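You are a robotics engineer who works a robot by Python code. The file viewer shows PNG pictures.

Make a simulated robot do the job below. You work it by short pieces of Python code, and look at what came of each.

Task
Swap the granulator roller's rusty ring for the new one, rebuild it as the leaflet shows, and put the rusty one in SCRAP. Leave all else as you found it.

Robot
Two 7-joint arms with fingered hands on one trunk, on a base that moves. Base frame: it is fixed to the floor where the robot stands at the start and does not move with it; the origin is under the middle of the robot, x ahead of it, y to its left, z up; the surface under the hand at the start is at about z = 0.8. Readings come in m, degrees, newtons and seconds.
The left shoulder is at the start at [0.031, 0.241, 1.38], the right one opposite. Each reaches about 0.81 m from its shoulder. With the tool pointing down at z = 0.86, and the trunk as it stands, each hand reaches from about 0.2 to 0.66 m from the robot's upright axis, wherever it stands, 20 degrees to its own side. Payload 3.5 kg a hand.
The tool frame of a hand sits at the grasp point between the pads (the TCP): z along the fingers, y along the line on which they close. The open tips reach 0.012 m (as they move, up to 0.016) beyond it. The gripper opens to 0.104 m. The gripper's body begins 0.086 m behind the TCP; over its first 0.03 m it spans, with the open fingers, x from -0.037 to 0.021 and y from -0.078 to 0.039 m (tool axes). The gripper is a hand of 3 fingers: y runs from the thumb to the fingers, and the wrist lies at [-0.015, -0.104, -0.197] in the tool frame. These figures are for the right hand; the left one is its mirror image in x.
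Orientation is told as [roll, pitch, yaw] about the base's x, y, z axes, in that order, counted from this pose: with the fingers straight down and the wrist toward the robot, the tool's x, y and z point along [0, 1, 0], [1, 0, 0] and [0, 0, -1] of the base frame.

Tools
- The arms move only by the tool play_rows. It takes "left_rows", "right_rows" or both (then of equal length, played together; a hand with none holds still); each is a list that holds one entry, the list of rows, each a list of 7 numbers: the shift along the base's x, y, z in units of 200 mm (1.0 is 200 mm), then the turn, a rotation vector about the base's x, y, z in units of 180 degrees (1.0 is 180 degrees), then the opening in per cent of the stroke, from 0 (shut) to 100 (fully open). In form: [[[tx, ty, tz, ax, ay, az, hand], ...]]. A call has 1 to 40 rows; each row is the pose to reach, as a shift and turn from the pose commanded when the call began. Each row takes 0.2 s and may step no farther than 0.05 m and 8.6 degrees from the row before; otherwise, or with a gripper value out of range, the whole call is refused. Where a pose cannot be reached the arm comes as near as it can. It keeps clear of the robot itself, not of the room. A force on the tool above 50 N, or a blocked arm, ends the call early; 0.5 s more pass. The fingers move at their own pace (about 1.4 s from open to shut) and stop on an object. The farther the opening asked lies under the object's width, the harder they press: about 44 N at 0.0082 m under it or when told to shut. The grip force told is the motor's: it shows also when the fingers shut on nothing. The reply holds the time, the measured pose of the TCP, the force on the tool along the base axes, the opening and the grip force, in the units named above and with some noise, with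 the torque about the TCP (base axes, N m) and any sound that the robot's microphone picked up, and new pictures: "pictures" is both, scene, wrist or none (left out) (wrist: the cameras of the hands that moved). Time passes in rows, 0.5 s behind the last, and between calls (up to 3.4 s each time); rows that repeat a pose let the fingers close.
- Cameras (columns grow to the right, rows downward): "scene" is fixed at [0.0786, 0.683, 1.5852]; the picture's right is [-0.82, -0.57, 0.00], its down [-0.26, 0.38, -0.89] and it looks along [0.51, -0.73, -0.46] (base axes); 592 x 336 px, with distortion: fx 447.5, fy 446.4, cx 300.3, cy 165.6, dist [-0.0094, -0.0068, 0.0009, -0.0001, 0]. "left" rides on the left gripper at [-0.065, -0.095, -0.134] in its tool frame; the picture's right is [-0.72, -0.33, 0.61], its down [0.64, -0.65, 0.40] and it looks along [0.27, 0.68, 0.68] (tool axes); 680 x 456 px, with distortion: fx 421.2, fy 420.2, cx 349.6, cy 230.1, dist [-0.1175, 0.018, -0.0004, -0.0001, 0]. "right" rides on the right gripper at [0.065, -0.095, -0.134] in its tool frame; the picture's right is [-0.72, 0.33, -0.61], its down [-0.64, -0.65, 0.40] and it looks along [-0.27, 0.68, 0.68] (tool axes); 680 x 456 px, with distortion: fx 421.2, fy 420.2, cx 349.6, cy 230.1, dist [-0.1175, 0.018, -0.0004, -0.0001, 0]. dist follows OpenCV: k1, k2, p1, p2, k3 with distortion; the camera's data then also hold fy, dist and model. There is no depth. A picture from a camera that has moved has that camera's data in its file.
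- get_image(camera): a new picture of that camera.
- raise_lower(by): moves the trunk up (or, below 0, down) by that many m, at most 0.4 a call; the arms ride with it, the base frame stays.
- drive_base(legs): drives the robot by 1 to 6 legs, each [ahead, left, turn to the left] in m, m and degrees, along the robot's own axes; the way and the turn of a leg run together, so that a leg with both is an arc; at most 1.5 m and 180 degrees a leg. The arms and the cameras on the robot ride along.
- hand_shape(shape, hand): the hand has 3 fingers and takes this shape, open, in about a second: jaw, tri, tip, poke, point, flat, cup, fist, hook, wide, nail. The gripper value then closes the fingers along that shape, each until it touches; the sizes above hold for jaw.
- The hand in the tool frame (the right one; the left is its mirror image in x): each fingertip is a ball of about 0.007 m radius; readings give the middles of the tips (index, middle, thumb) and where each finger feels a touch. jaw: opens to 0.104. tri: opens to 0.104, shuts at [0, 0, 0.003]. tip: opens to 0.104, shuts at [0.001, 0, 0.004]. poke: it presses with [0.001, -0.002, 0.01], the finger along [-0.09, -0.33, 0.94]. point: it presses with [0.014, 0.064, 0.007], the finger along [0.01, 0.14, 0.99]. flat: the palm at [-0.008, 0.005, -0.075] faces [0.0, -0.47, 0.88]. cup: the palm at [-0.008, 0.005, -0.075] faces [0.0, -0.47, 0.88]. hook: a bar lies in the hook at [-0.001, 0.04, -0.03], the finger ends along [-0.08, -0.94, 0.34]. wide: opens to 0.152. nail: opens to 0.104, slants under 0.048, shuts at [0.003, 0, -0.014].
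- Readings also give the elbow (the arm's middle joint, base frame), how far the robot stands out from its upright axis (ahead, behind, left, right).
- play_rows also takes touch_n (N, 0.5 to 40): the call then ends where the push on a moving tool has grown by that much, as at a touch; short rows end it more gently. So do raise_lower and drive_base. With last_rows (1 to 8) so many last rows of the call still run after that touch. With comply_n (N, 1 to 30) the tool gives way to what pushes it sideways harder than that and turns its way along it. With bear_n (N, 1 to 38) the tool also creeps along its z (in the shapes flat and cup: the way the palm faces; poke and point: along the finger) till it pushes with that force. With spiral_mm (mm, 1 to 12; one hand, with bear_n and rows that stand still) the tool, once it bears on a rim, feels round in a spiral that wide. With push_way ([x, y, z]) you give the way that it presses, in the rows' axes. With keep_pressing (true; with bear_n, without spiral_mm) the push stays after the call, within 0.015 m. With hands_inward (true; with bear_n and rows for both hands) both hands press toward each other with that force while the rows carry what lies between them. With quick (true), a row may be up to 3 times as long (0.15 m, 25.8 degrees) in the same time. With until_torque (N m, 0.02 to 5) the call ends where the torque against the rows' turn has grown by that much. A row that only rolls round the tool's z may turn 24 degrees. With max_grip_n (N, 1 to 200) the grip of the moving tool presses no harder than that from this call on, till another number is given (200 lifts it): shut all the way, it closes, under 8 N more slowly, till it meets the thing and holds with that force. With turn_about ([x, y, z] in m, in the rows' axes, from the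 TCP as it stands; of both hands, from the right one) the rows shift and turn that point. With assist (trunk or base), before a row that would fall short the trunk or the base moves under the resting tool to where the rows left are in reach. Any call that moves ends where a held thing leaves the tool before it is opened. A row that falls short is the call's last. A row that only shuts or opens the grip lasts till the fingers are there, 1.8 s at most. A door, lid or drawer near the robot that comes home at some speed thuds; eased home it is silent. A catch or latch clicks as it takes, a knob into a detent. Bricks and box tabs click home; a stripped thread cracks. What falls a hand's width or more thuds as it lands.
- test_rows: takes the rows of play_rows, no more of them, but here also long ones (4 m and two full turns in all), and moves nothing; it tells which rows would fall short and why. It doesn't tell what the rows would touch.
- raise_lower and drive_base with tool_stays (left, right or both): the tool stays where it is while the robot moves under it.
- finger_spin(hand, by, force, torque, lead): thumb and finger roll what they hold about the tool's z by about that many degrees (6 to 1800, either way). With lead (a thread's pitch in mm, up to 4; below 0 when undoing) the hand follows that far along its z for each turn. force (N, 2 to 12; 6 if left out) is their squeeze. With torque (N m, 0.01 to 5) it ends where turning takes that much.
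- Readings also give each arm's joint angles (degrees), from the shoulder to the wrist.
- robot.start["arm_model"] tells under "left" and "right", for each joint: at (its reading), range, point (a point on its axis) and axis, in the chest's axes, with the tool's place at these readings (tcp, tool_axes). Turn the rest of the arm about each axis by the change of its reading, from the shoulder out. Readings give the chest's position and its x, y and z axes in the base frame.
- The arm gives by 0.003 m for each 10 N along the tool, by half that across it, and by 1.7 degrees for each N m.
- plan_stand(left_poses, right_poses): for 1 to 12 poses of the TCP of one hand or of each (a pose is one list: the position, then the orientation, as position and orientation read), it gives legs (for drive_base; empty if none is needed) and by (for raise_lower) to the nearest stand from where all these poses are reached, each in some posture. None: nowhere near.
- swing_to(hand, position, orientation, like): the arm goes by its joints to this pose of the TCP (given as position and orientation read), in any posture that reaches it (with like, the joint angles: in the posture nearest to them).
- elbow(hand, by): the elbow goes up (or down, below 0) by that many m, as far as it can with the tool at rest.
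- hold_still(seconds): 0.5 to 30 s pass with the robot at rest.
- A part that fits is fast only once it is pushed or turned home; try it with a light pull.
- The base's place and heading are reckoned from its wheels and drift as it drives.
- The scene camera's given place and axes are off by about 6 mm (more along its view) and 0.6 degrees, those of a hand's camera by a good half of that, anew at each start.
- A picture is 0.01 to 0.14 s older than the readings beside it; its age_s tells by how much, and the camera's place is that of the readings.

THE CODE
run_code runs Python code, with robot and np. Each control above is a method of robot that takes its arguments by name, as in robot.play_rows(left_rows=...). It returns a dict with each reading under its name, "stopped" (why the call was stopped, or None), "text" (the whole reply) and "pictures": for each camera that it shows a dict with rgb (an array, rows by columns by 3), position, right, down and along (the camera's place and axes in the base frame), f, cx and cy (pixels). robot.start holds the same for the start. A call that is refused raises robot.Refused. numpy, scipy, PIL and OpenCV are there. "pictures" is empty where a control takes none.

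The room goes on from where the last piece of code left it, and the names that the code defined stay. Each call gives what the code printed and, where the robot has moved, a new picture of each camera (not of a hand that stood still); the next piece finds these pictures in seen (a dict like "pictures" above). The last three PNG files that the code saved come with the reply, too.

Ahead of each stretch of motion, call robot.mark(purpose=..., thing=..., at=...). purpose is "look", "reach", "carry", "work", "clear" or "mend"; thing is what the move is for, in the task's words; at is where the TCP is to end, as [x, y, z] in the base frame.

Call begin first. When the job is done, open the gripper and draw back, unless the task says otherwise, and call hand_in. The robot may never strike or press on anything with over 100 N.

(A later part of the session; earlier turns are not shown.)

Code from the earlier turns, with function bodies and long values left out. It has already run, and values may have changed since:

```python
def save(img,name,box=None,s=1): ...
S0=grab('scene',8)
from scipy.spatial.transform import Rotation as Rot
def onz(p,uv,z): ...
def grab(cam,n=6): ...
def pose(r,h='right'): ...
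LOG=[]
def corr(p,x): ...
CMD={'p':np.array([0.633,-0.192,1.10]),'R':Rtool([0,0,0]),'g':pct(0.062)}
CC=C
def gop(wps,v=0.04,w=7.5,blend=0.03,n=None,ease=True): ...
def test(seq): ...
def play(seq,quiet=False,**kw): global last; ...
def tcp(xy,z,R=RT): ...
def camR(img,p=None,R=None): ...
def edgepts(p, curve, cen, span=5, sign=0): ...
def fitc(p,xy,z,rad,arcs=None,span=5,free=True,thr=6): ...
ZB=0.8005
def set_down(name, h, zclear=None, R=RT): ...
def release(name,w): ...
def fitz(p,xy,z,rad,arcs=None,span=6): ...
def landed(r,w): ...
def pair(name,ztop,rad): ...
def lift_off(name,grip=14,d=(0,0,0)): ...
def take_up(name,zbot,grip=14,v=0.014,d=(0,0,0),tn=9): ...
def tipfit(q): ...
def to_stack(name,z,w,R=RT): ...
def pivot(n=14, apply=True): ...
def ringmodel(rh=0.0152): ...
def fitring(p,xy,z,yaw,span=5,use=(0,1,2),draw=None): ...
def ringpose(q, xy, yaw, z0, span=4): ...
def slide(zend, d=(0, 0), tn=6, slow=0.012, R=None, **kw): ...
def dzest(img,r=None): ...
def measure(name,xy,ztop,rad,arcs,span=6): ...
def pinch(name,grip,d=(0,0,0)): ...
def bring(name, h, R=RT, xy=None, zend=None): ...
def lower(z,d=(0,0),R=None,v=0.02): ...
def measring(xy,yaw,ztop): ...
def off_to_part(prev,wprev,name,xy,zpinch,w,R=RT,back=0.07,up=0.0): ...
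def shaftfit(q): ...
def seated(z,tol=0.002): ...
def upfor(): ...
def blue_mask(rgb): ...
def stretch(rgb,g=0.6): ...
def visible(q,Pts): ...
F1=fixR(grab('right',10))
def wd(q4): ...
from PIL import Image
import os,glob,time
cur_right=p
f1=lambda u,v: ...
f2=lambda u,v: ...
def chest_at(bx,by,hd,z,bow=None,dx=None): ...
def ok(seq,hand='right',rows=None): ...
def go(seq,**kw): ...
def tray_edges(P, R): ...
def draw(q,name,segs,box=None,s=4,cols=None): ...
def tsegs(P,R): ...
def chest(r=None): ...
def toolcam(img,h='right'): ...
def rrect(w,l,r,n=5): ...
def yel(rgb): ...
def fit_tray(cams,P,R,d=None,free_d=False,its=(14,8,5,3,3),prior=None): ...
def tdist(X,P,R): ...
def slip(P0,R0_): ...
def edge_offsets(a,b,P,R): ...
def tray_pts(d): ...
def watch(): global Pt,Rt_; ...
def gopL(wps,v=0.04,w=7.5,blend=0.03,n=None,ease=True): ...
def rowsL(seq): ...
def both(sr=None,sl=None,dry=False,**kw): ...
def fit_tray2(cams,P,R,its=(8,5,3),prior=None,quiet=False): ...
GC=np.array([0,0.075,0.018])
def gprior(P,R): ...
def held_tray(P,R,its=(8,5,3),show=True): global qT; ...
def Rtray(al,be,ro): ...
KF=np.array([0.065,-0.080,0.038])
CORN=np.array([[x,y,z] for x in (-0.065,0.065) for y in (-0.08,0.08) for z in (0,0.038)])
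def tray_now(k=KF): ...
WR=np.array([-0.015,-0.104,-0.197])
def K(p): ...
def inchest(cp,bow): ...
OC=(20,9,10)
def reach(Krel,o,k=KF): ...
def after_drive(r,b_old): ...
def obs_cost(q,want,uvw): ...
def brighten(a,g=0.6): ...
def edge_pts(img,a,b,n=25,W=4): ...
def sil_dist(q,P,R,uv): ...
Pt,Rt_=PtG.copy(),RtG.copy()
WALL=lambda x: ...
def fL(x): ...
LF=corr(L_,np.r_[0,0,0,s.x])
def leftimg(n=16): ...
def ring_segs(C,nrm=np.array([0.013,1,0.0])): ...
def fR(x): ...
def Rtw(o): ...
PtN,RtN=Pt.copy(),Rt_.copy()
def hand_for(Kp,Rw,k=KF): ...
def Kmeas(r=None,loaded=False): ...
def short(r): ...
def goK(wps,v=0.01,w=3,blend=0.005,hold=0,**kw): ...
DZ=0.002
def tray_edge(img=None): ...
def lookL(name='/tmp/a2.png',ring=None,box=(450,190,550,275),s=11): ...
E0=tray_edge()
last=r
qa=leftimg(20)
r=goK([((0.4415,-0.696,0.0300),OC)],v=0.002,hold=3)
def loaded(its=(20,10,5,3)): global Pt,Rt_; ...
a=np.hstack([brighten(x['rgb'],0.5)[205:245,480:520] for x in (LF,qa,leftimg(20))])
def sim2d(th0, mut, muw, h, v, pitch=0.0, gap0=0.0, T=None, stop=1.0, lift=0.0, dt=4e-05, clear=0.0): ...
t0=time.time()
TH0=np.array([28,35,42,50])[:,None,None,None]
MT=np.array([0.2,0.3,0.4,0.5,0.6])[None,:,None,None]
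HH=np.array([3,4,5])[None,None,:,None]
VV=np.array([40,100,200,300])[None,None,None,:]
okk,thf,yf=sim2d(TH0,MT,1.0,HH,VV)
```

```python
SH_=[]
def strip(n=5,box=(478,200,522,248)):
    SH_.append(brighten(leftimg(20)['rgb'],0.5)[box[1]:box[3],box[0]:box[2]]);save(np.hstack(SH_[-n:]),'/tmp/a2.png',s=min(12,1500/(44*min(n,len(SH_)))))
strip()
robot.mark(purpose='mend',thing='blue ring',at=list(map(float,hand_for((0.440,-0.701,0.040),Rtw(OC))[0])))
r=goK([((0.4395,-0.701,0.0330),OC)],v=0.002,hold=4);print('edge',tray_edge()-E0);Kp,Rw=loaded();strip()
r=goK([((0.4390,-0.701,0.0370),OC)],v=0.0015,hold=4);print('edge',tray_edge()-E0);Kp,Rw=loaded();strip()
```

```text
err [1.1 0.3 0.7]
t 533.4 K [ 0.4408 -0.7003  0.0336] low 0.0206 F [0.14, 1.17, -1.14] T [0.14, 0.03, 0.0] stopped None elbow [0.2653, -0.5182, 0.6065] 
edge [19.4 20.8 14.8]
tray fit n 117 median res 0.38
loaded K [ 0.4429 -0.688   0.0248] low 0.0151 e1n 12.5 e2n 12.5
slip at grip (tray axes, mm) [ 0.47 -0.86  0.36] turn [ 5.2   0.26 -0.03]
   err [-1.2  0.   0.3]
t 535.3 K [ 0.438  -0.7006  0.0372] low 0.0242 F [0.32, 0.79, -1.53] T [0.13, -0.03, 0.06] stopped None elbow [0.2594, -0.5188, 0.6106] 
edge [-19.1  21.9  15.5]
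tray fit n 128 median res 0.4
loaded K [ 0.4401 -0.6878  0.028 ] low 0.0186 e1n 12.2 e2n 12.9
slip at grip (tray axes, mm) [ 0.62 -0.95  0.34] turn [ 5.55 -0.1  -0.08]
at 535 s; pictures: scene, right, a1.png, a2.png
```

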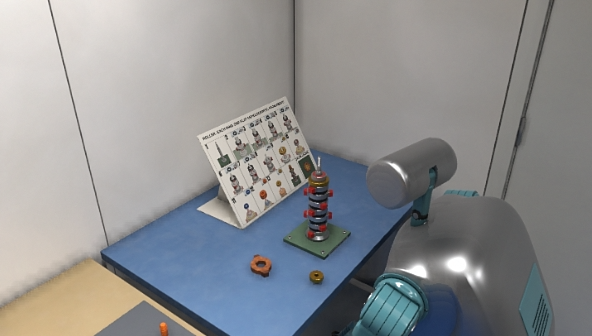

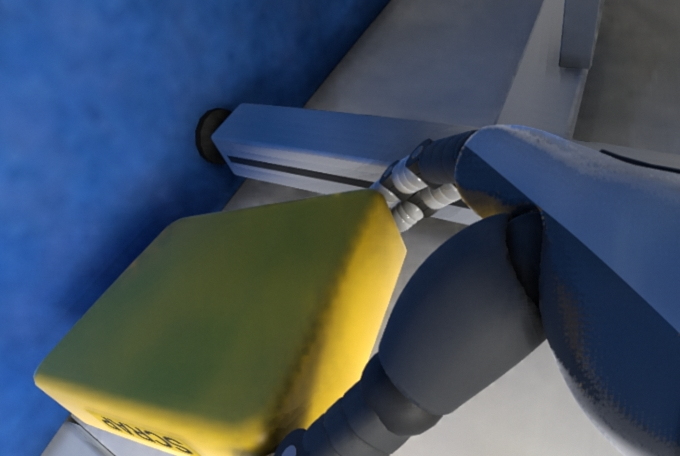

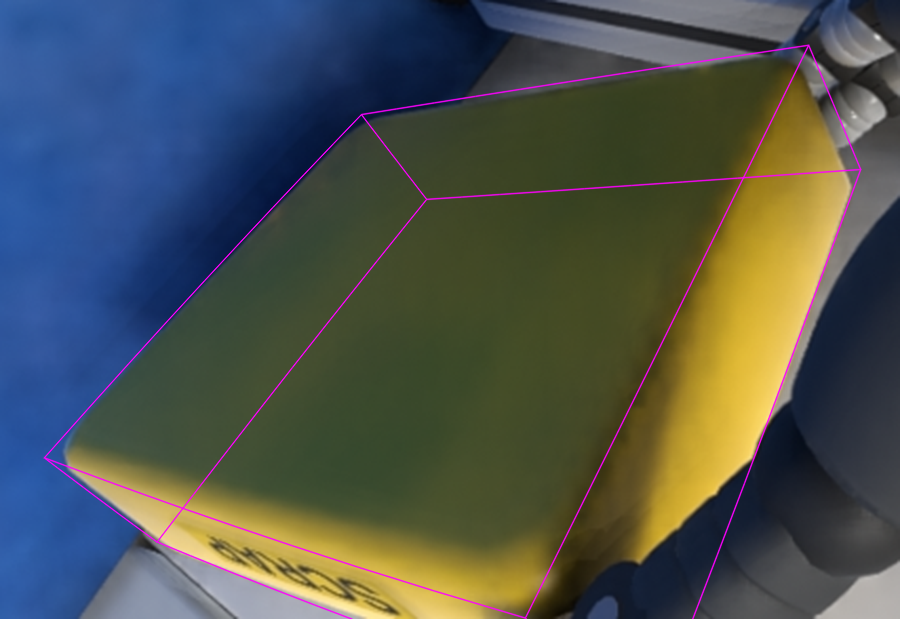

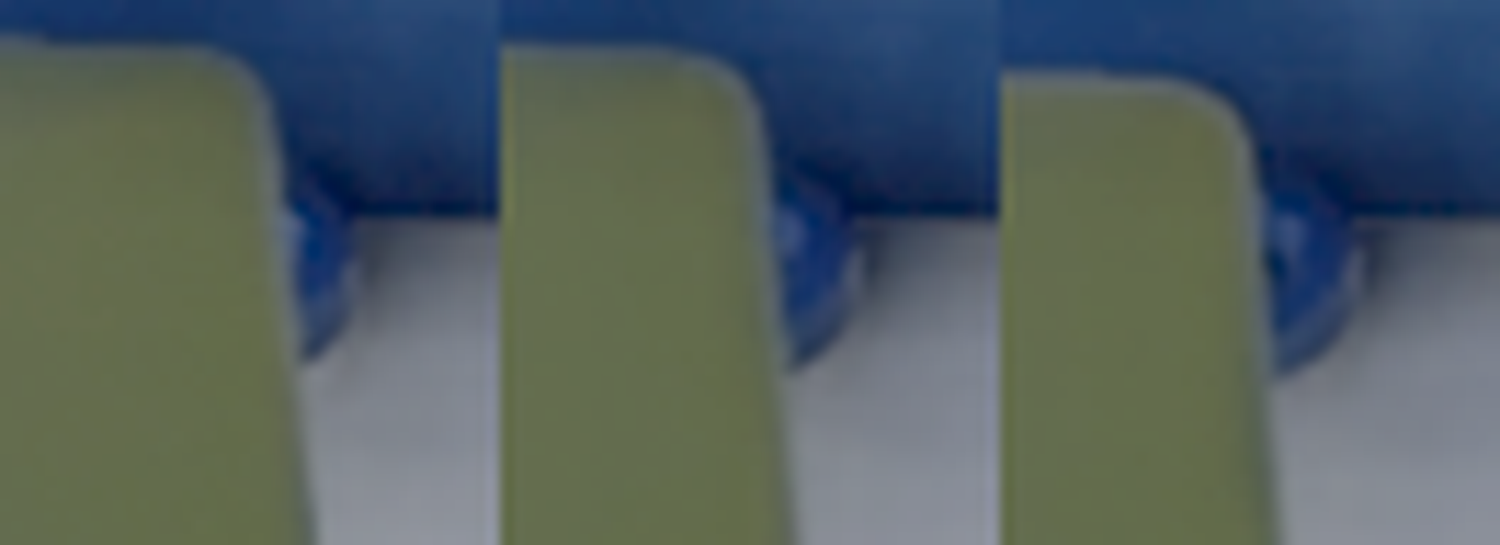

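```python
r=goK([((0.4400,-0.701,0.0400),OC)],v=0.0012,hold=3);Kp,Rw=loaded();strip(4)
```

```text
err [ 0.9 -0.8  1.3]
t 537.0 K [ 0.4409 -0.7019  0.0414] low 0.0284 F [-0.28, 0.15, -1.01] T [0.03, -0.04, 0.05] stopped None elbow [0.2541, -0.5228, 0.612] 
tray fit n 116 median res 0.44
loaded K [ 0.4414 -0.6978  0.0367] low 0.0247 e1n 16.0 e2n 12.7
slip at grip (tray axes, mm) [ 0.16 -0.54  0.14] turn [ 1.74  0.16 -0.06]
at 537 s; pictures: scene, right, a1.png, a2.png
```

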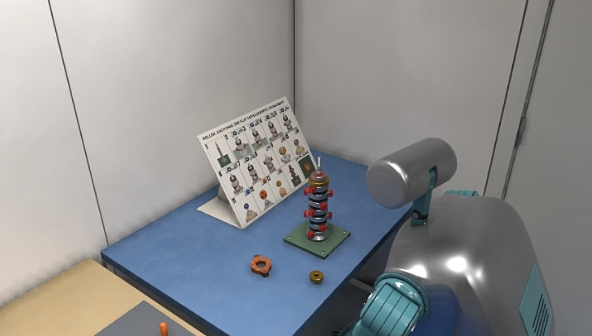

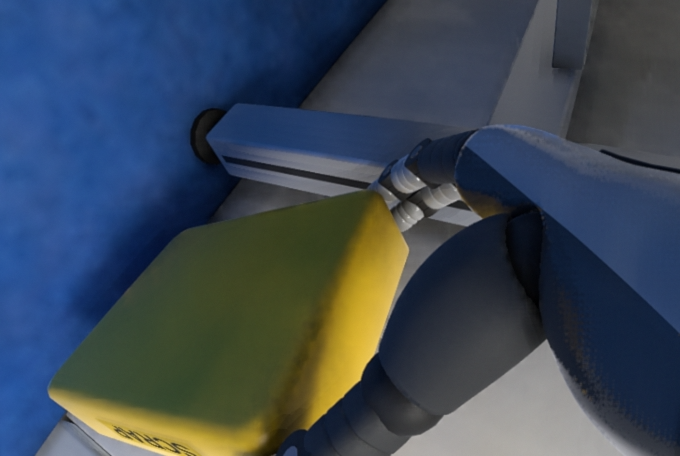

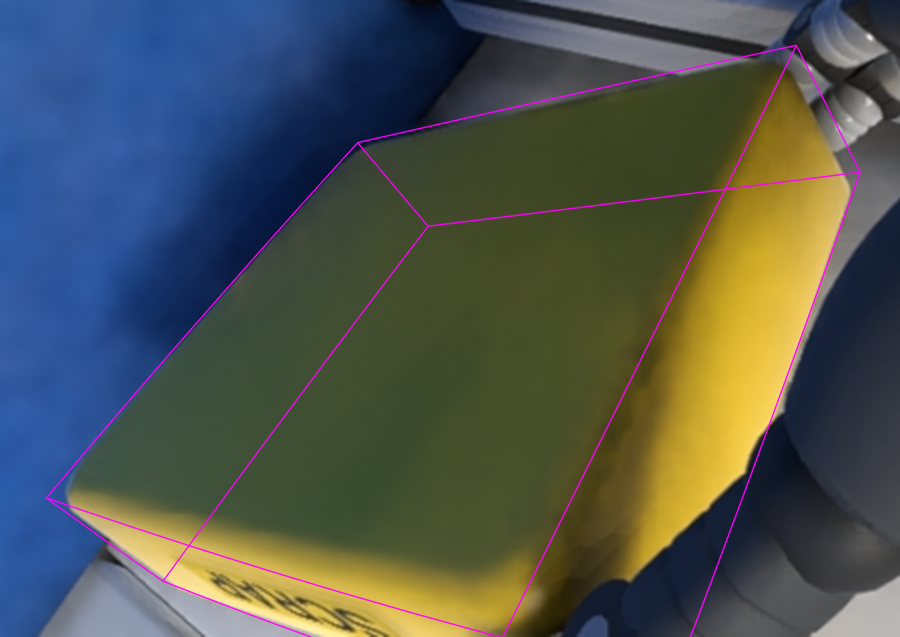

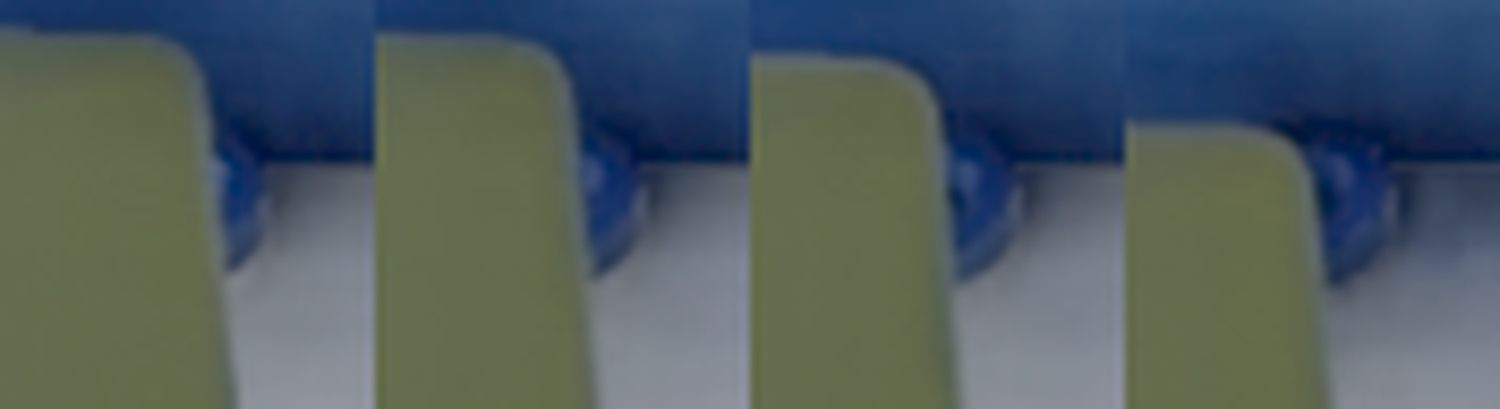

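```python
def hand_ld(Kp,o,dl,k=KF):
    # hand pose that puts the loaded tray's corner at Kp (true height) when the grip is sprung by dl degrees
    Rw=Rtw(o);G=np.array(Kp)+[0,0,DZ]+Rw@(GC-k);Ru=Rw@Rot.from_euler('x',-dl,degrees=True).as_matrix()
    return hand_for(G,Ru,GC)
def goL(wps,v=0.01,w=3,blend=0.004,hold=0,dry=False,**kw):
    seq=gop([(*hand_ld(*a),70) for a in wps],v=v,w=w,blend=blend);seq+=[seq[-1]]*hold
    if not ok(seq): raise RuntimeError('not played')
    if dry: print('in reach',len(seq),'wrist',np.round(seq[-1][0]+seq[-1][1]@WR,3));return
    r=play(seq,quiet=True,**kw);short(r);return r
O2=(19,9,10)
w1=[((0.441,-0.680,0.036),O2,0),((0.4425,-0.680,0.0165),O2,0),((0.4425,-0.690,0.0165),O2,0)]
w2=[((0.4425,-0.690,0.0170),O2,5.8)]
goL(w1+w2,dry=True)
robot.mark(purpose='mend',thing='blue ring',at=list(map(float,hand_ld(*w2[0])[0])))
r=goL(w1,v=0.005);Kp,Rw=loaded();strip()
r=goL(w2,v=0.003,w=1.5,hold=3);Kp,Rw=loaded();strip(3)
```

```text
in reach 9 wrist [ 0.377 -0.474  0.329]
   err [ 1.1 -1.4  0.9]
t 539.7 K [ 0.4438 -0.6925  0.02  ] low 0.0073 F [0.5, -0.3, -0.9] T [0.05, -0.03, -0.01] stopped None elbow [0.277, -0.5032, 0.6022] 
tray fit n 109 median res 0.34
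loaded K [ 0.4444 -0.69    0.0163] low 0.0044 e1n 16.1 e2n 12.5
slip at grip (tray axes, mm) [ 0.09 -0.38  0.36] turn [1.22 0.06 0.07]
   err [-0.3  0.5  1.1]
t 541.6 K [ 0.4403 -0.7033  0.0278] low 0.0119 F [-0.14, 0.9, -1.82] T [0.15, -0.04, -0.01] stopped None elbow [0.2994, -0.4874, 0.5982] 
tray fit n 124 median res 0.3
loaded K [ 0.4424 -0.69    0.0171] low 0.0047 e1n 16.8 e2n 12.5
slip at grip (tray axes, mm) [ 0.65 -0.98  0.11] turn [ 5.78  0.2  -0.07]
at 542 s; pictures: scene, right, a1.png, a2.png
```

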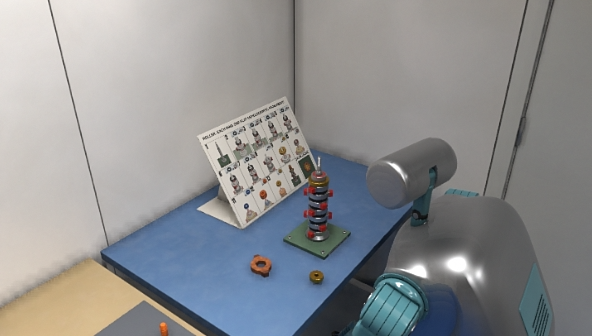

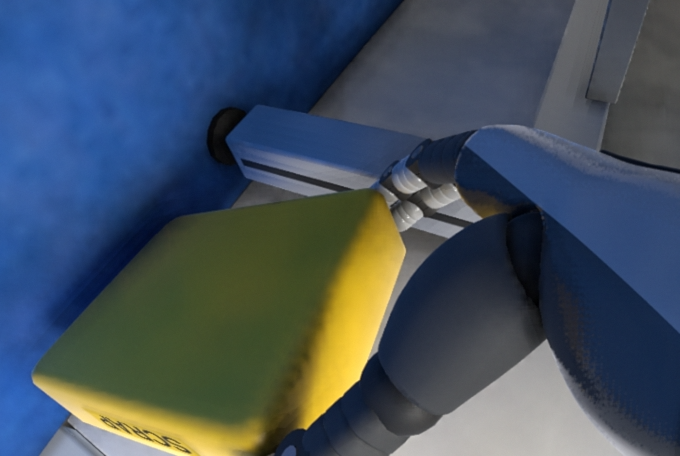

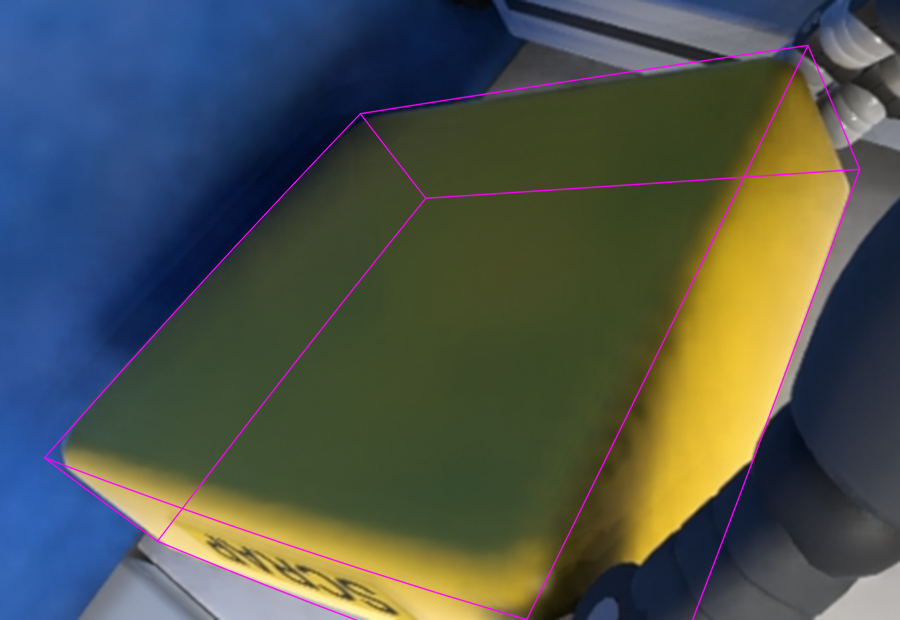

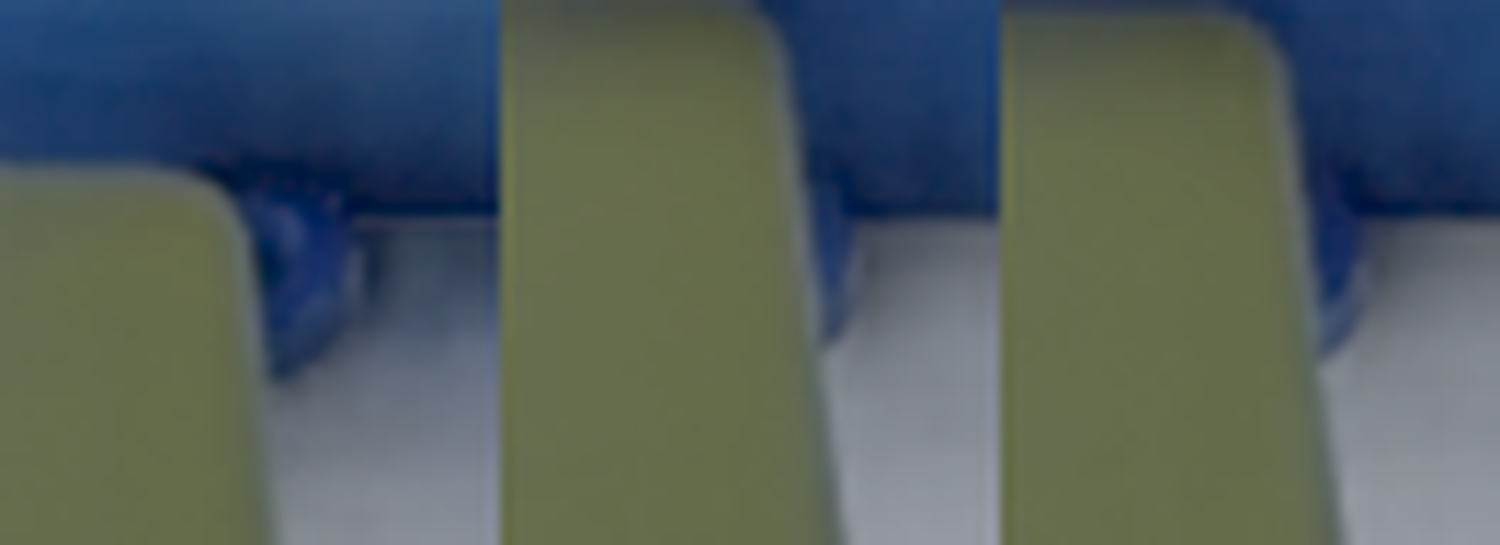

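```python
w3=[((0.4425,-0.690,0.022),(21,9,10),6.0),((0.4425,-0.690,0.030),(23.5,10,10),6.0)]
robot.mark(purpose='mend',thing='blue ring',at=list(map(float,hand_ld(*w3[-1])[0])))
r=goL(w3,v=0.002,w=1,hold=3);Kp,Rw=loaded();strip(4)
```

```text
err [ 0.5  1.2 -0.5]
t 544.1 K [ 0.4411 -0.7025  0.0408] low 0.0221 F [-0.14, 0.7, -1.76] T [0.19, -0.03, 0.01] stopped None elbow [0.3144, -0.4673, 0.5933] 
tray fit n 163 median res 0.34
loaded K [ 0.443  -0.6878  0.0273] low 0.0126 e1n 19.9 e2n 14.6
slip at grip (tray axes, mm) [ 0.87 -1.16  0.25] turn [ 6.94 -0.08 -0.29]
at 544 s; pictures: scene, right, a1.png, a2.png
```

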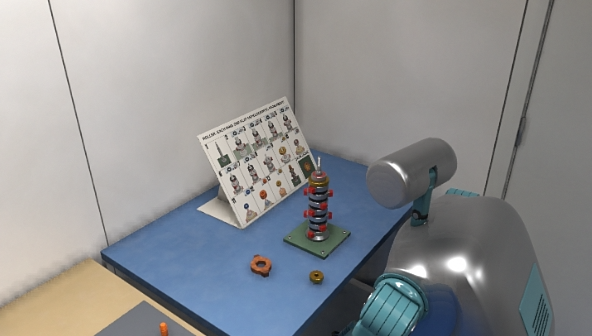

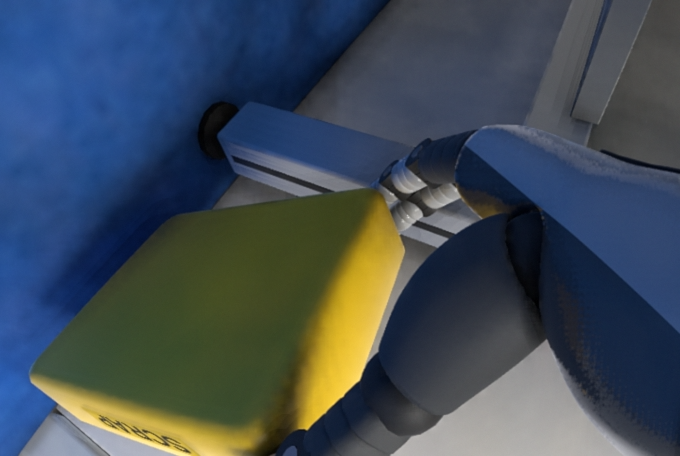

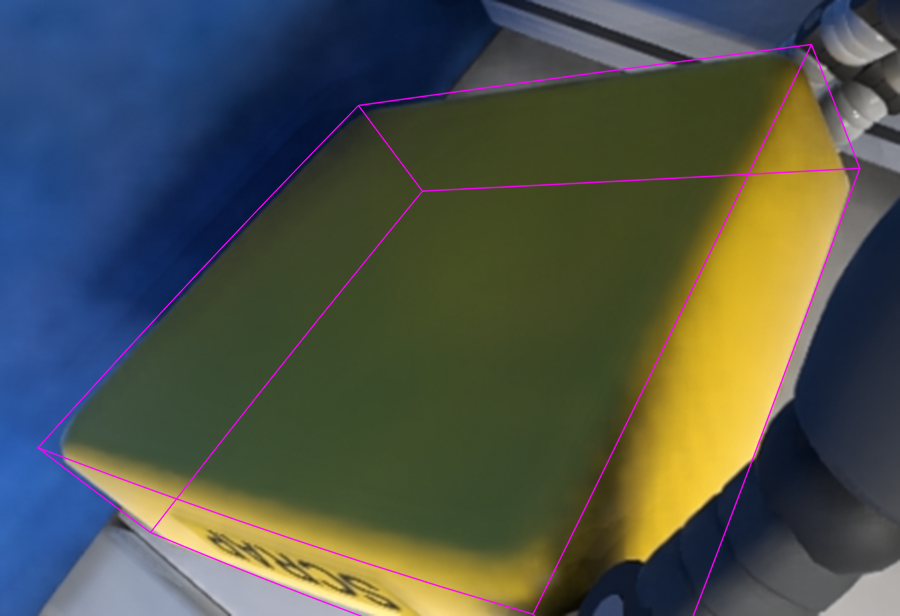

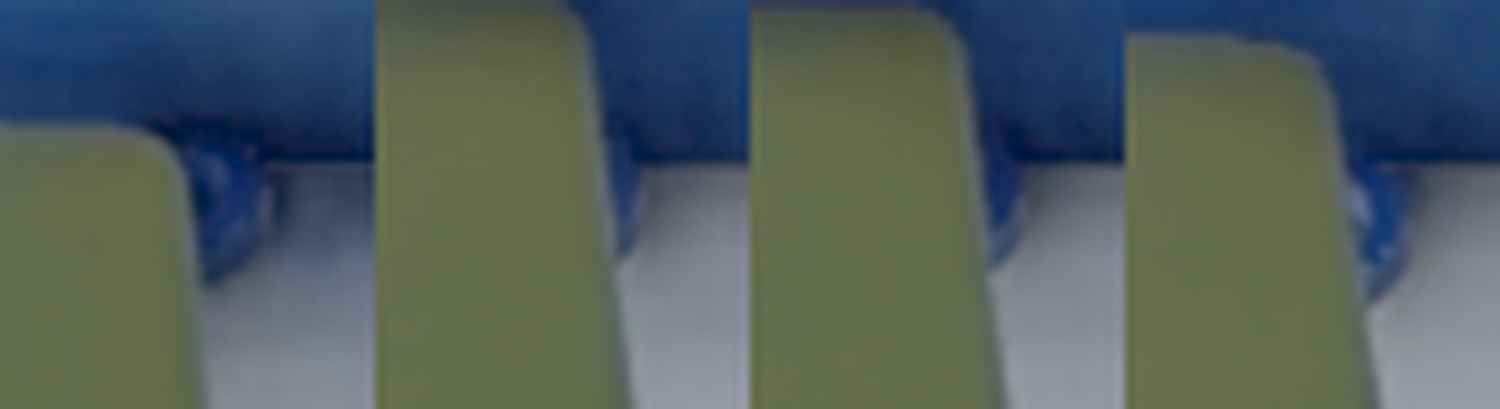

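```python
q=leftimg(40);q['rgb']=brighten(q['rgb'],0.55)
YW=-0.6985
def ring_pose(x,ztop,th):
    # top wall-side edge on the wall at height ztop, foot swung out by th
    t=np.radians(th);nrm=np.array([0,np.cos(t),np.sin(t)]);dn=np.array([0,np.sin(t),-np.cos(t)])
    return np.array([x,YW,ztop])+nrm*0.005+dn*0.0145,nrm
ims=[]
for x,zt,th in [(0.443,0.0335,0),(0.443,0.037,25),(None,0,0)]:
    segs=[[[0.3,WALL(0.3)+0.002,0],[0.6,WALL(0.6)+0.002,0]]]
    if x: segs+=ring_segs(*ring_pose(x,zt,th))
    draw(q,'/tmp/t.png',segs,box=(484,205,520,248),s=14);ims.append(np.array(Image.open('/tmp/t.png')))
Image.fromarray(np.hstack(ims)).save('/tmp/a2.png');os.remove('/tmp/t.png')
```

```text
at 544 s; pictures: a2.png
```

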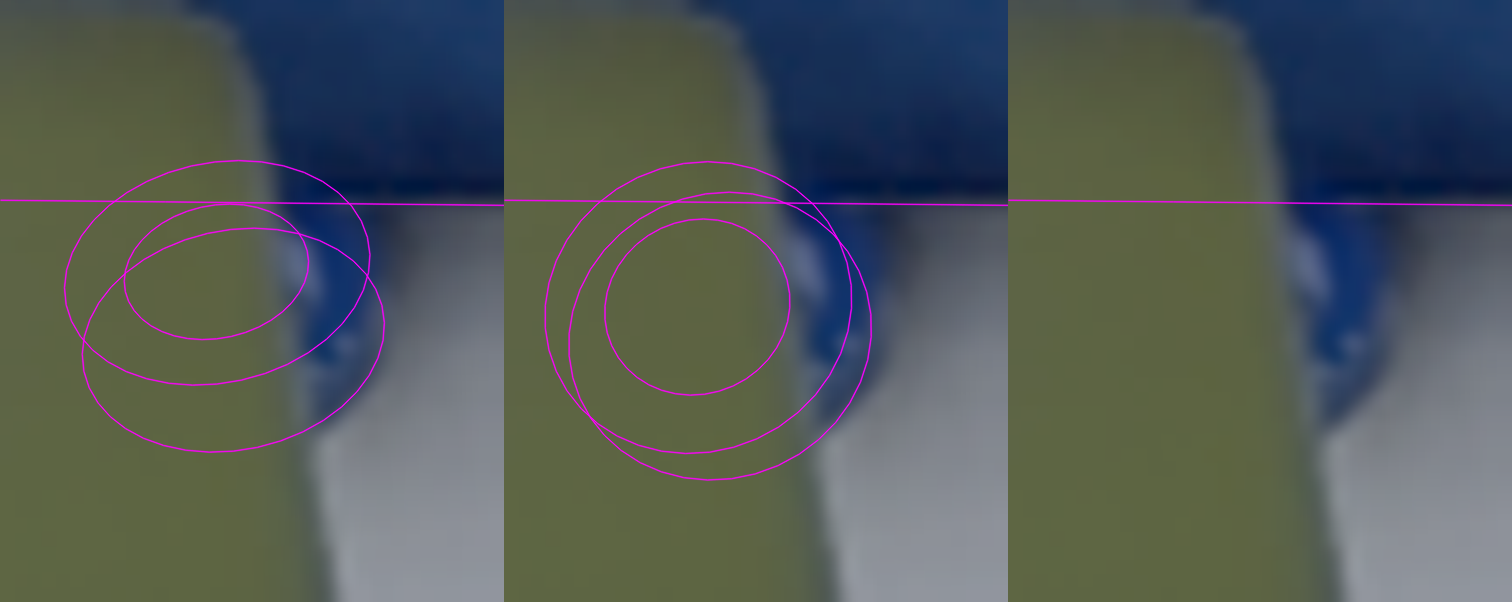

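```python
FING=np.array([[0.006,0.068,-0.004,0.008],[-0.010,0.068,-0.002,0.008],[0.006,0.074,-0.025,0.011],[-0.011,0.074,-0.025,0.011],[0.006,0.066,-0.05,0.012],[-0.011,0.066,-0.05,0.012]])
def legroom(p,R):
    X=p+FING[:,:3]@R.T;d=np.hypot(np.maximum(np.maximum(0.506-X[:,0],X[:,0]-0.546),0),np.maximum(np.maximum(-0.675-X[:,1],X[:,1]+0.634),0))-FING[:,3]
    return round(d.min()*1000,1)
print('now',legroom(CMD['p'],CMD['R']),np.round(CMD['p']+CMD['R']@WR,4))
cp,cR=chest();SH=cp+cR@np.array([0.02,-0.2405,0]);print(SH)
for a in [((0.443,-0.690,0.0255),(24.5,10,10),6.0),((0.443,-0.690,0.0255),(25,9,13),6.0),((0.443,-0.690,0.0255),(26,8,15),6.0),((0.443,-0.690,0.035),(28,9,13),6.0),((0.443,-0.690,0.055),(28,10,12),6.0)]:
    p,R=hand_ld(*a);w=p+R@WR;Rw_=Rtw(a[1])
    print(a,'e1n %.1f e2n %.1f'%(np.degrees(np.arcsin(Rw_[1,1])),np.degrees(np.arcsin(-Rw_[1,0]))),'leg',legroom(p,R),'wrist',np.round(w,3),'d',round(np.linalg.norm(w-SH),4),ok([(p,R,70)]))
```

```text
now 9.7 [ 0.3857 -0.4496  0.3245]
[ 0.3129 -0.4401  0.8977]
((0.443, -0.69, 0.0255), (24.5, 10, 10), 6.0) e1n 21.6 e2n 14.7 leg 9.9 wrist [ 0.387 -0.445  0.316] d 0.5864 True
((0.443, -0.69, 0.0255), (25, 9, 13), 6.0) e1n 21.6 e2n 15.0 leg 4.3 wrist [ 0.402 -0.444  0.318] d 0.5862 True
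TEST: 1 right hand would fall short: row 1 (row 1: the arm is stretched; short by 0.006 m and 2.0 degrees; no clear posture reaches the last pose from here; it does with the tool turned by [28.0, -8.0, -8.0] degrees about the base axes; with assist the robot looks for a place from which the rows are in reach)
((0.443, -0.69, 0.0255), (26, 8, 15), 6.0) e1n 22.3 e2n 15.0 leg 3.1 wrist [ 0.411 -0.441  0.317] d 0.5895 False
TEST: 1 right hand would fall short: row 1 (row 1: the arm is stretched; short by 0.006 m and 2.0 degrees; no clear posture reaches the last pose from here; it does with the tool turned by [28.0, -8.0, -7.0] degrees about the base axes; with assist the robot looks for a place from which the rows are in reach)
((0.443, -0.69, 0.035), (28, 9, 13), 6.0) e1n 24.4 e2n 15.6 leg 8.9 wrist [ 0.405 -0.43   0.315] d 0.5899 False
((0.443, -0.69, 0.055), (28, 10, 12), 6.0) e1n 24.4 e2n 16.2 leg 9.4 wrist [ 0.403 -0.429  0.334] d 0.5712 True
at 544 s; pictures: scene
```

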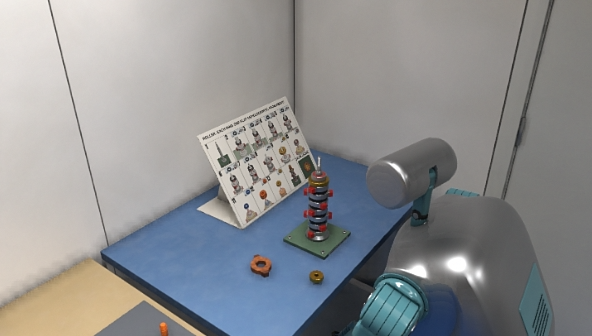

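```python
w4=[((0.4413,-0.689,0.0242),(22.6,11,10),5.7)]
p,R=hand_ld(*w4[0]);print(np.round((p-CMD['p'])*1000,1),np.linalg.norm(p+R@WR-SH))
r=goL(w4,v=0.0015,w=0.7,hold=2);Kp,Rw=loaded();strip(3)
```

```text
[-0.2 -0.8 -4.6] 0.5797859703380297
   err [-1.   0.9  1.1]
t 545.8 K [ 0.4387 -0.7009  0.0357] low 0.0178 F [0.03, 0.54, -1.59] T [0.1, -0.02, -0.03] stopped None elbow [0.3198, -0.4675, 0.5953] 
tray fit n 153 median res 0.36
loaded K [ 0.4407 -0.6886  0.0242] low 0.0097 e1n 19.4 e2n 15.6
slip at grip (tray axes, mm) [ 0.9  -0.98  0.01] turn [ 5.84 -0.3  -0.25]
at 546 s; pictures: scene, right, a1.png, a2.png
```

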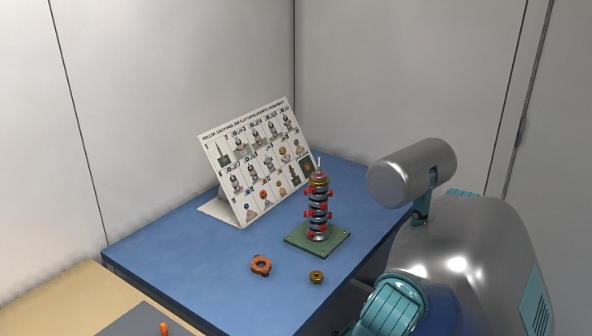

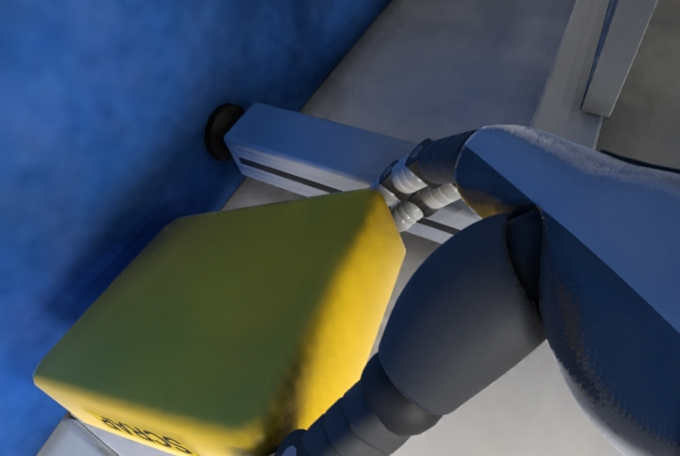

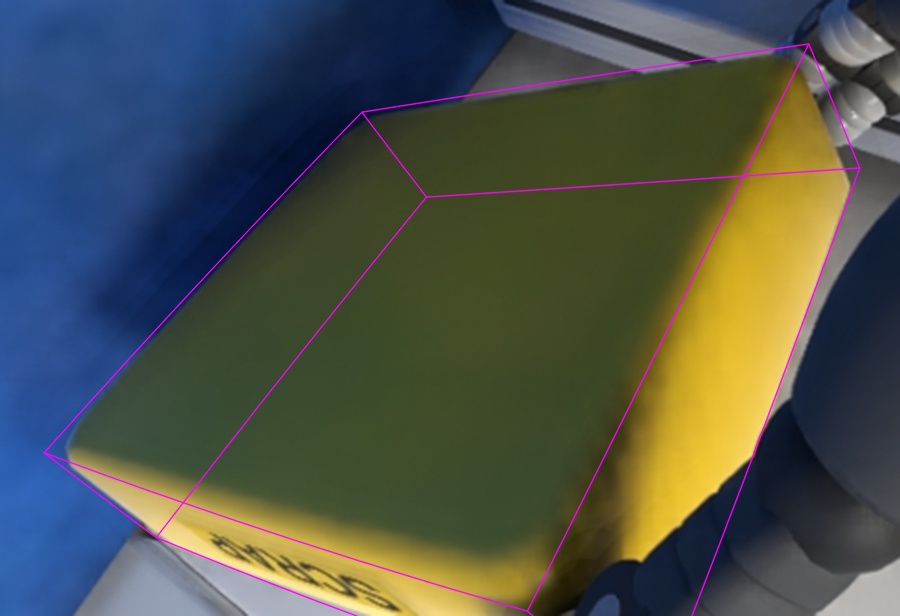

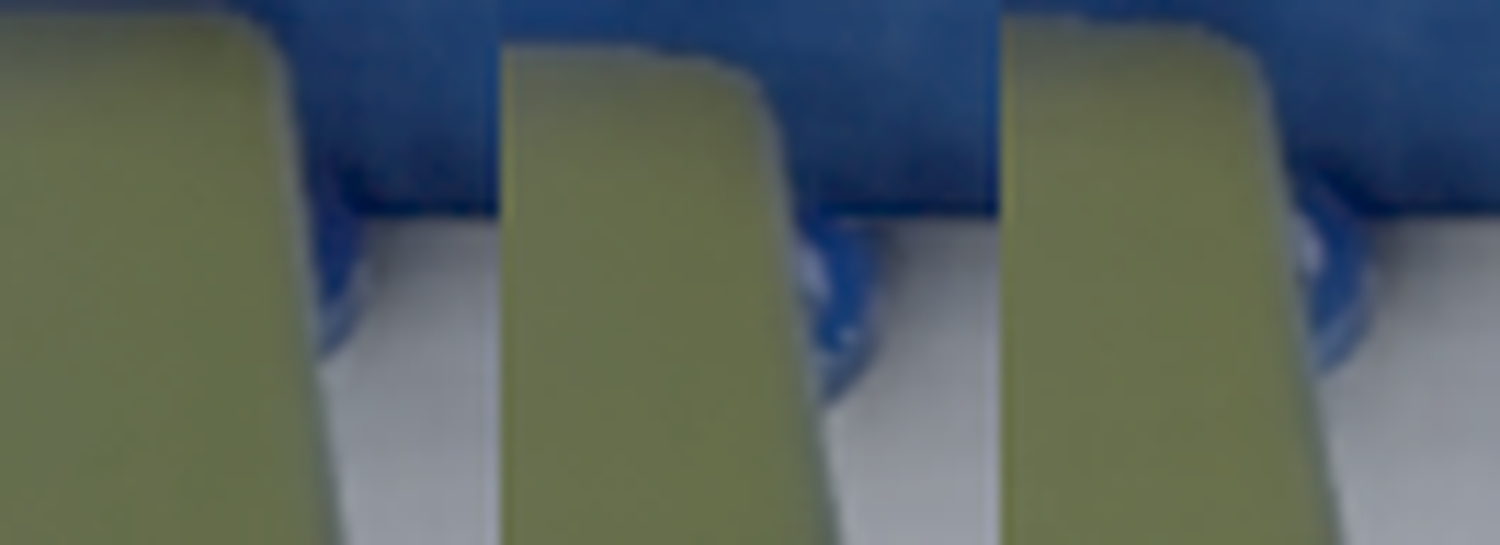

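```python
print(F1.keys() if 0 else '')
q0=corr(cur_right,CC['right'])
e=edge_pts(cur_right['rgb'],(605,6),(567,128),15);E_=np.array([onz(q0,u,ZB) for u in e]);print('bench right edge',np.round(E_[[0,7,14]],4))
e=edge_pts(cur_right['rgb'],(340,200),(336,209),3,3);print('wall foot',np.round([onz(q0,u,0) for u in e],4))
e=edge_pts(cur_right['rgb'],(327,232),(316,262),6,3);print('wall foot',np.round([onz(q0,u,0) for u in e[[0,3,5]]],4))
e=edge_pts(cur_right['rgb'],(20,17),(390,178),5,3);print('front edge',np.round([onz(q0,u,ZB) for u in e],4))
save(brighten(cur_right['rgb'],0.7),'/tmp/a1.png',box=(290,130,430,330),s=5)
Sc=corr(S0,CC['scene'])
save(brighten(grab('scene',8)['rgb'],0.7),'/tmp/a2.png',box=(280,130,460,260),s=6)
```

```text
bench right edge [[ 0.7191 -0.6749  0.8005]
 [ 0.6495 -0.6737  0.8005]
 [ 0.5845 -0.6742  0.8005]]
wall foot [[ 0.4894 -0.6965  0.    ]
 [ 0.4759 -0.6961  0.    ]
 [ 0.4623 -0.6958  0.    ]]
wall foot [[ 0.3944 -0.6947  0.    ]
 [ 0.3415 -0.6942  0.    ]
 [ 0.3062 -0.6932  0.    ]]
front edge [[ 0.4785 -0.2347  0.8005]
 [ 0.4771 -0.3025  0.8005]
 [ 0.4752 -0.3716  0.8005]
 [ 0.4737 -0.4448  0.8005]
 [ 0.4733 -0.5263  0.8005]]
at 546 s; pictures: a1.png, a2.png
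```

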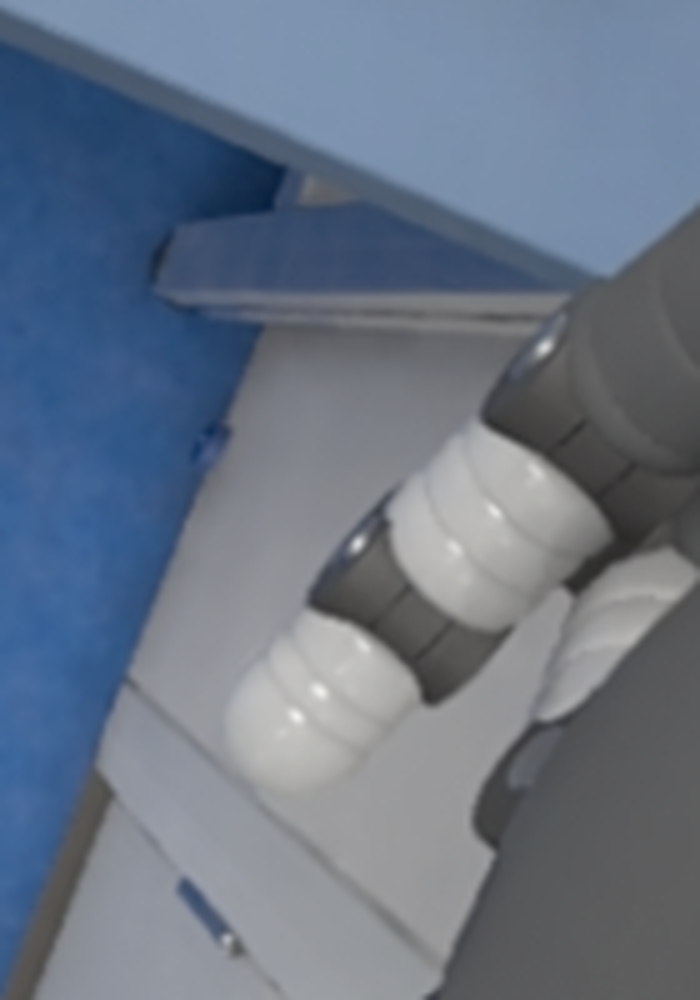

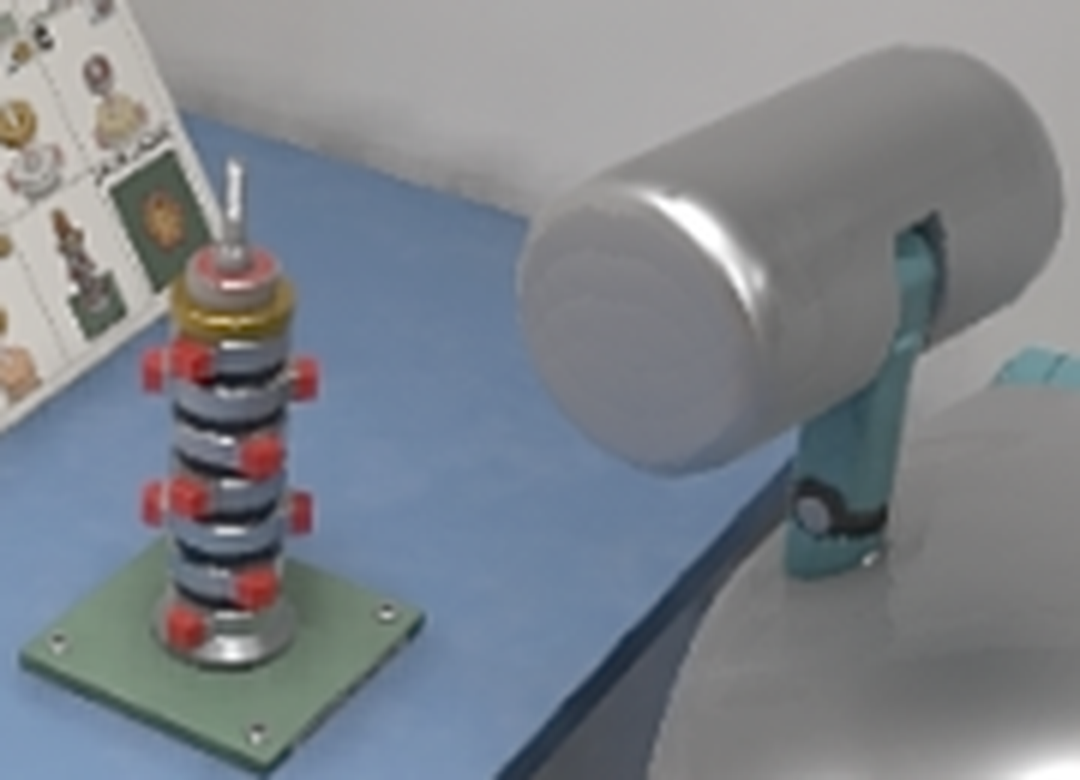

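```python
for e in LOG:
    if 'right_gripper_width' in e and e['time']<410 and (0.022<e['right_gripper_width']<0.031 or 'right_mean force' in e):
        print(e['time'],e['right_position'],e['right_gripper_width'],e['right_finger_force'],e['right_wrist_force'],e.get('right_mean force',''),e.get('sound',''))
```

```text
37.9 [0.6295, -0.2059, 1.0592] 0.0398 0.1 [0.8, 0.2, -0.5] [0.08, -0.64, 0.17] 
107.3 [0.6277, -0.1968, 1.0625] 0.041 0.0 [-0.1, -0.6, 0.7] [-0.09, -0.17, 0.27] 
114.8 [0.6295, -0.1959, 1.0622] 0.0297 10.0 [2.3, -1.4, -2.2] [2.72, -1.57, -2.01] 
122.5 [0.6295, -0.196, 1.0627] 0.0296 10.2 [3.6, -0.6, 0.0] [3.81, -1.41, -0.46] 
123.4 [0.6301, -0.1953, 1.0628] 0.0292 9.9 [3.0, -1.6, -6.6] [3.67, -0.99, -5.95] 
131.9 [0.6292, -0.1955, 1.0643] 0.0286 9.8 [1.7, 2.3, -0.9] [2.78, 1.86, -1.21] 
137.3 [0.5383, -0.0492, 0.8279] 0.0286 10.3 [0.1, -1.0, -1.1]  
139.4 [0.5396, -0.05, 0.8161] 0.0292 10.5 [1.1, -0.1, 0.8]  
147.3 [0.6291, -0.1979, 1.0338] 0.0405 13.8 [0.0, 0.8, 0.8] [-0.2, -0.12, 0.09] 
158.2 [0.5492, -0.5182, 0.8149] 0.0597 0.0 [-0.3, 0.0, -0.2] [-0.19, -0.12, 0.33] 
163.6 [0.6308, -0.1996, 1.0197] 0.0244 12.2 [2.0, -0.1, 2.7] [0.51, -0.53, 0.73] 
166.7 [0.6288, -0.1967, 1.0815] 0.0239 5.5 [-0.4, 0.0, 0.2]  
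169.7 [0.6352, -0.5072, 0.8165] 0.0239 5.4 [0.1, 0.0, 0.4]  
171.2 [0.6352, -0.5071, 0.8137] 0.0238 7.1 [-0.4, 1.2, 1.1]  
172.7 [0.6352, -0.5072, 0.8138] 0.0462 1.8 [0.3, -0.7, 1.3] [0.09, 0.18, 0.99] 
178.6 [0.6295, -0.1978, 1.0084] 0.0344 14.2 [1.2, -0.3, 1.2] [0.35, 0.2, 0.1] 
188.2 [0.5496, -0.4264, 0.812] 0.0594 0.1 [0.8, 0.1, 0.5] [0.11, -0.13, 0.89] 
192.9 [0.6311, -0.1983, 0.9949] 0.0513 15.1 [1.0, -1.1, -0.1] [0.0, -0.13, 0.35] 
202.7 [0.5501, -0.4265, 0.8231] 0.0702 0.0 [-0.3, 0.0, 0.3] [0.07, 0.0, 0.52] 
208.1 [0.6294, -0.198, 0.983] 0.047 16.2 [0.0, 0.7, 0.4] [0.18, 0.06, 0.19] 
218.4 [0.6492, -0.4167, 0.8129] 0.0691 0.0 [-0.5, 0.5, 0.0] [-0.07, -0.06, -0.37] 
223.8 [0.6291, -0.199, 0.9716] 0.0398 11.9 [1.1, 0.4, 0.4] [0.31, -0.06, -0.03] 
234.8 [0.649, -0.4179, 0.8257] 0.0636 0.1 [-0.1, 0.4, -0.6] [0.2, -0.02, 0.32] 
240.0 [0.629, -0.1993, 0.9576] 0.0458 15.4 [0.3, 0.2, -0.3] [0.07, -0.05, -0.07] 
251.4 [0.5602, -0.3373, 0.8141] 0.0704 0.0 [0.2, 0.1, 0.0] [0.02, 0.06, -0.66] 
256.7 [0.6315, -0.1976, 0.946] 0.0422 11.6 [1.1, 0.2, -0.3] [0.99, -0.14, 0.03] 
268.3 [0.561, -0.3362, 0.8226] 0.064 0.1 [0.2, -0.1, -0.5] [-0.01, -0.16, 0.17] 
273.1 [0.6298, -0.197, 0.9348] 0.0738 18.0 [-1.3, 1.9, 0.5] [-1.06, 1.41, -0.21] 
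285.9 [0.6782, -0.0053, 0.8133] 0.0944 0.0 [0.1, -0.1, 0.1] [0.11, -0.05, -0.4] 
292.7 [0.5687, 0.1166, 0.8137] 0.0797 18.1 [-0.5, -0.5, 0.0] [-0.16, 0.11, 0.28] 
304.5 [0.6254, -0.1967, 0.934] 0.0938 0.1 [-0.3, 0.0, 0.6] [-0.13, 0.32, 0.02] 
309.6 [0.5579, -0.3369, 0.8254] 0.0408 12.0 [0.4, 0.4, 0.1] [0.33, -0.4, -0.01] 
319.8 [0.6321, -0.1997, 0.9452] 0.0642 0.0 [0.3, 0.6, -0.6] [0.23, -0.13, 0.69] 
324.8 [0.5597, -0.3362, 0.8139] 0.0475 16.0 [0.3, -0.2, 0.8] [0.13, -0.4, -0.01] 
334.4 [0.6277, -0.1987, 0.9597] 0.0687 0.0 [0.2, -0.6, 0.4] [0.1, -0.19, 0.23] 
339.6 [0.6465, -0.415, 0.8265] 0.0395 11.9 [-0.5, 0.4, -0.4] [0.02, -0.24, 0.23] 
349.0 [0.6305, -0.2005, 0.9716] 0.0626 0.0 [-0.3, -0.3, 0.1] [-0.05, -0.02, 0.52] 
354.0 [0.6477, -0.417, 0.8141] 0.0464 15.8 [-0.1, 0.0, 0.5] [0.12, -0.24, 0.2] 
362.3 [0.6286, -0.2008, 0.9832] 0.0685 0.1 [0.6, 0.3, 0.1] [0.03, -0.22, 0.44] 
368.1 [0.5501, -0.4258, 0.8232] 0.0485 15.8 [0.0, -0.3, 0.8] [-0.11, 0.05, -0.32] 
377.3 [0.6292, -0.1974, 0.9948] 0.0739 0.2 [-1.3, -0.4, 0.7] [0.3, 0.35, 0.45] 
382.9 [0.5492, -0.4258, 0.8126] 0.0332 13.6 [0.1, 0.2, -0.1] [0.05, 0.23, 0.23] 
391.9 [0.6294, -0.1975, 1.0096] 0.0546 0.1 [-0.3, 0.6, -0.5] [0.18, -0.12, 0.37] 
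398.8 [0.6326, -0.5057, 0.8113] 0.0254 5.4 [0.1, -0.3, 0.9] [0.04, 0.31, 1.03] 
408.3 [0.3882, -0.4691, 0.9605] 0.0274 0.1 [0.3, 0.3, -0.4]
at 546 s; pictures: none, as the robot has not moved
```

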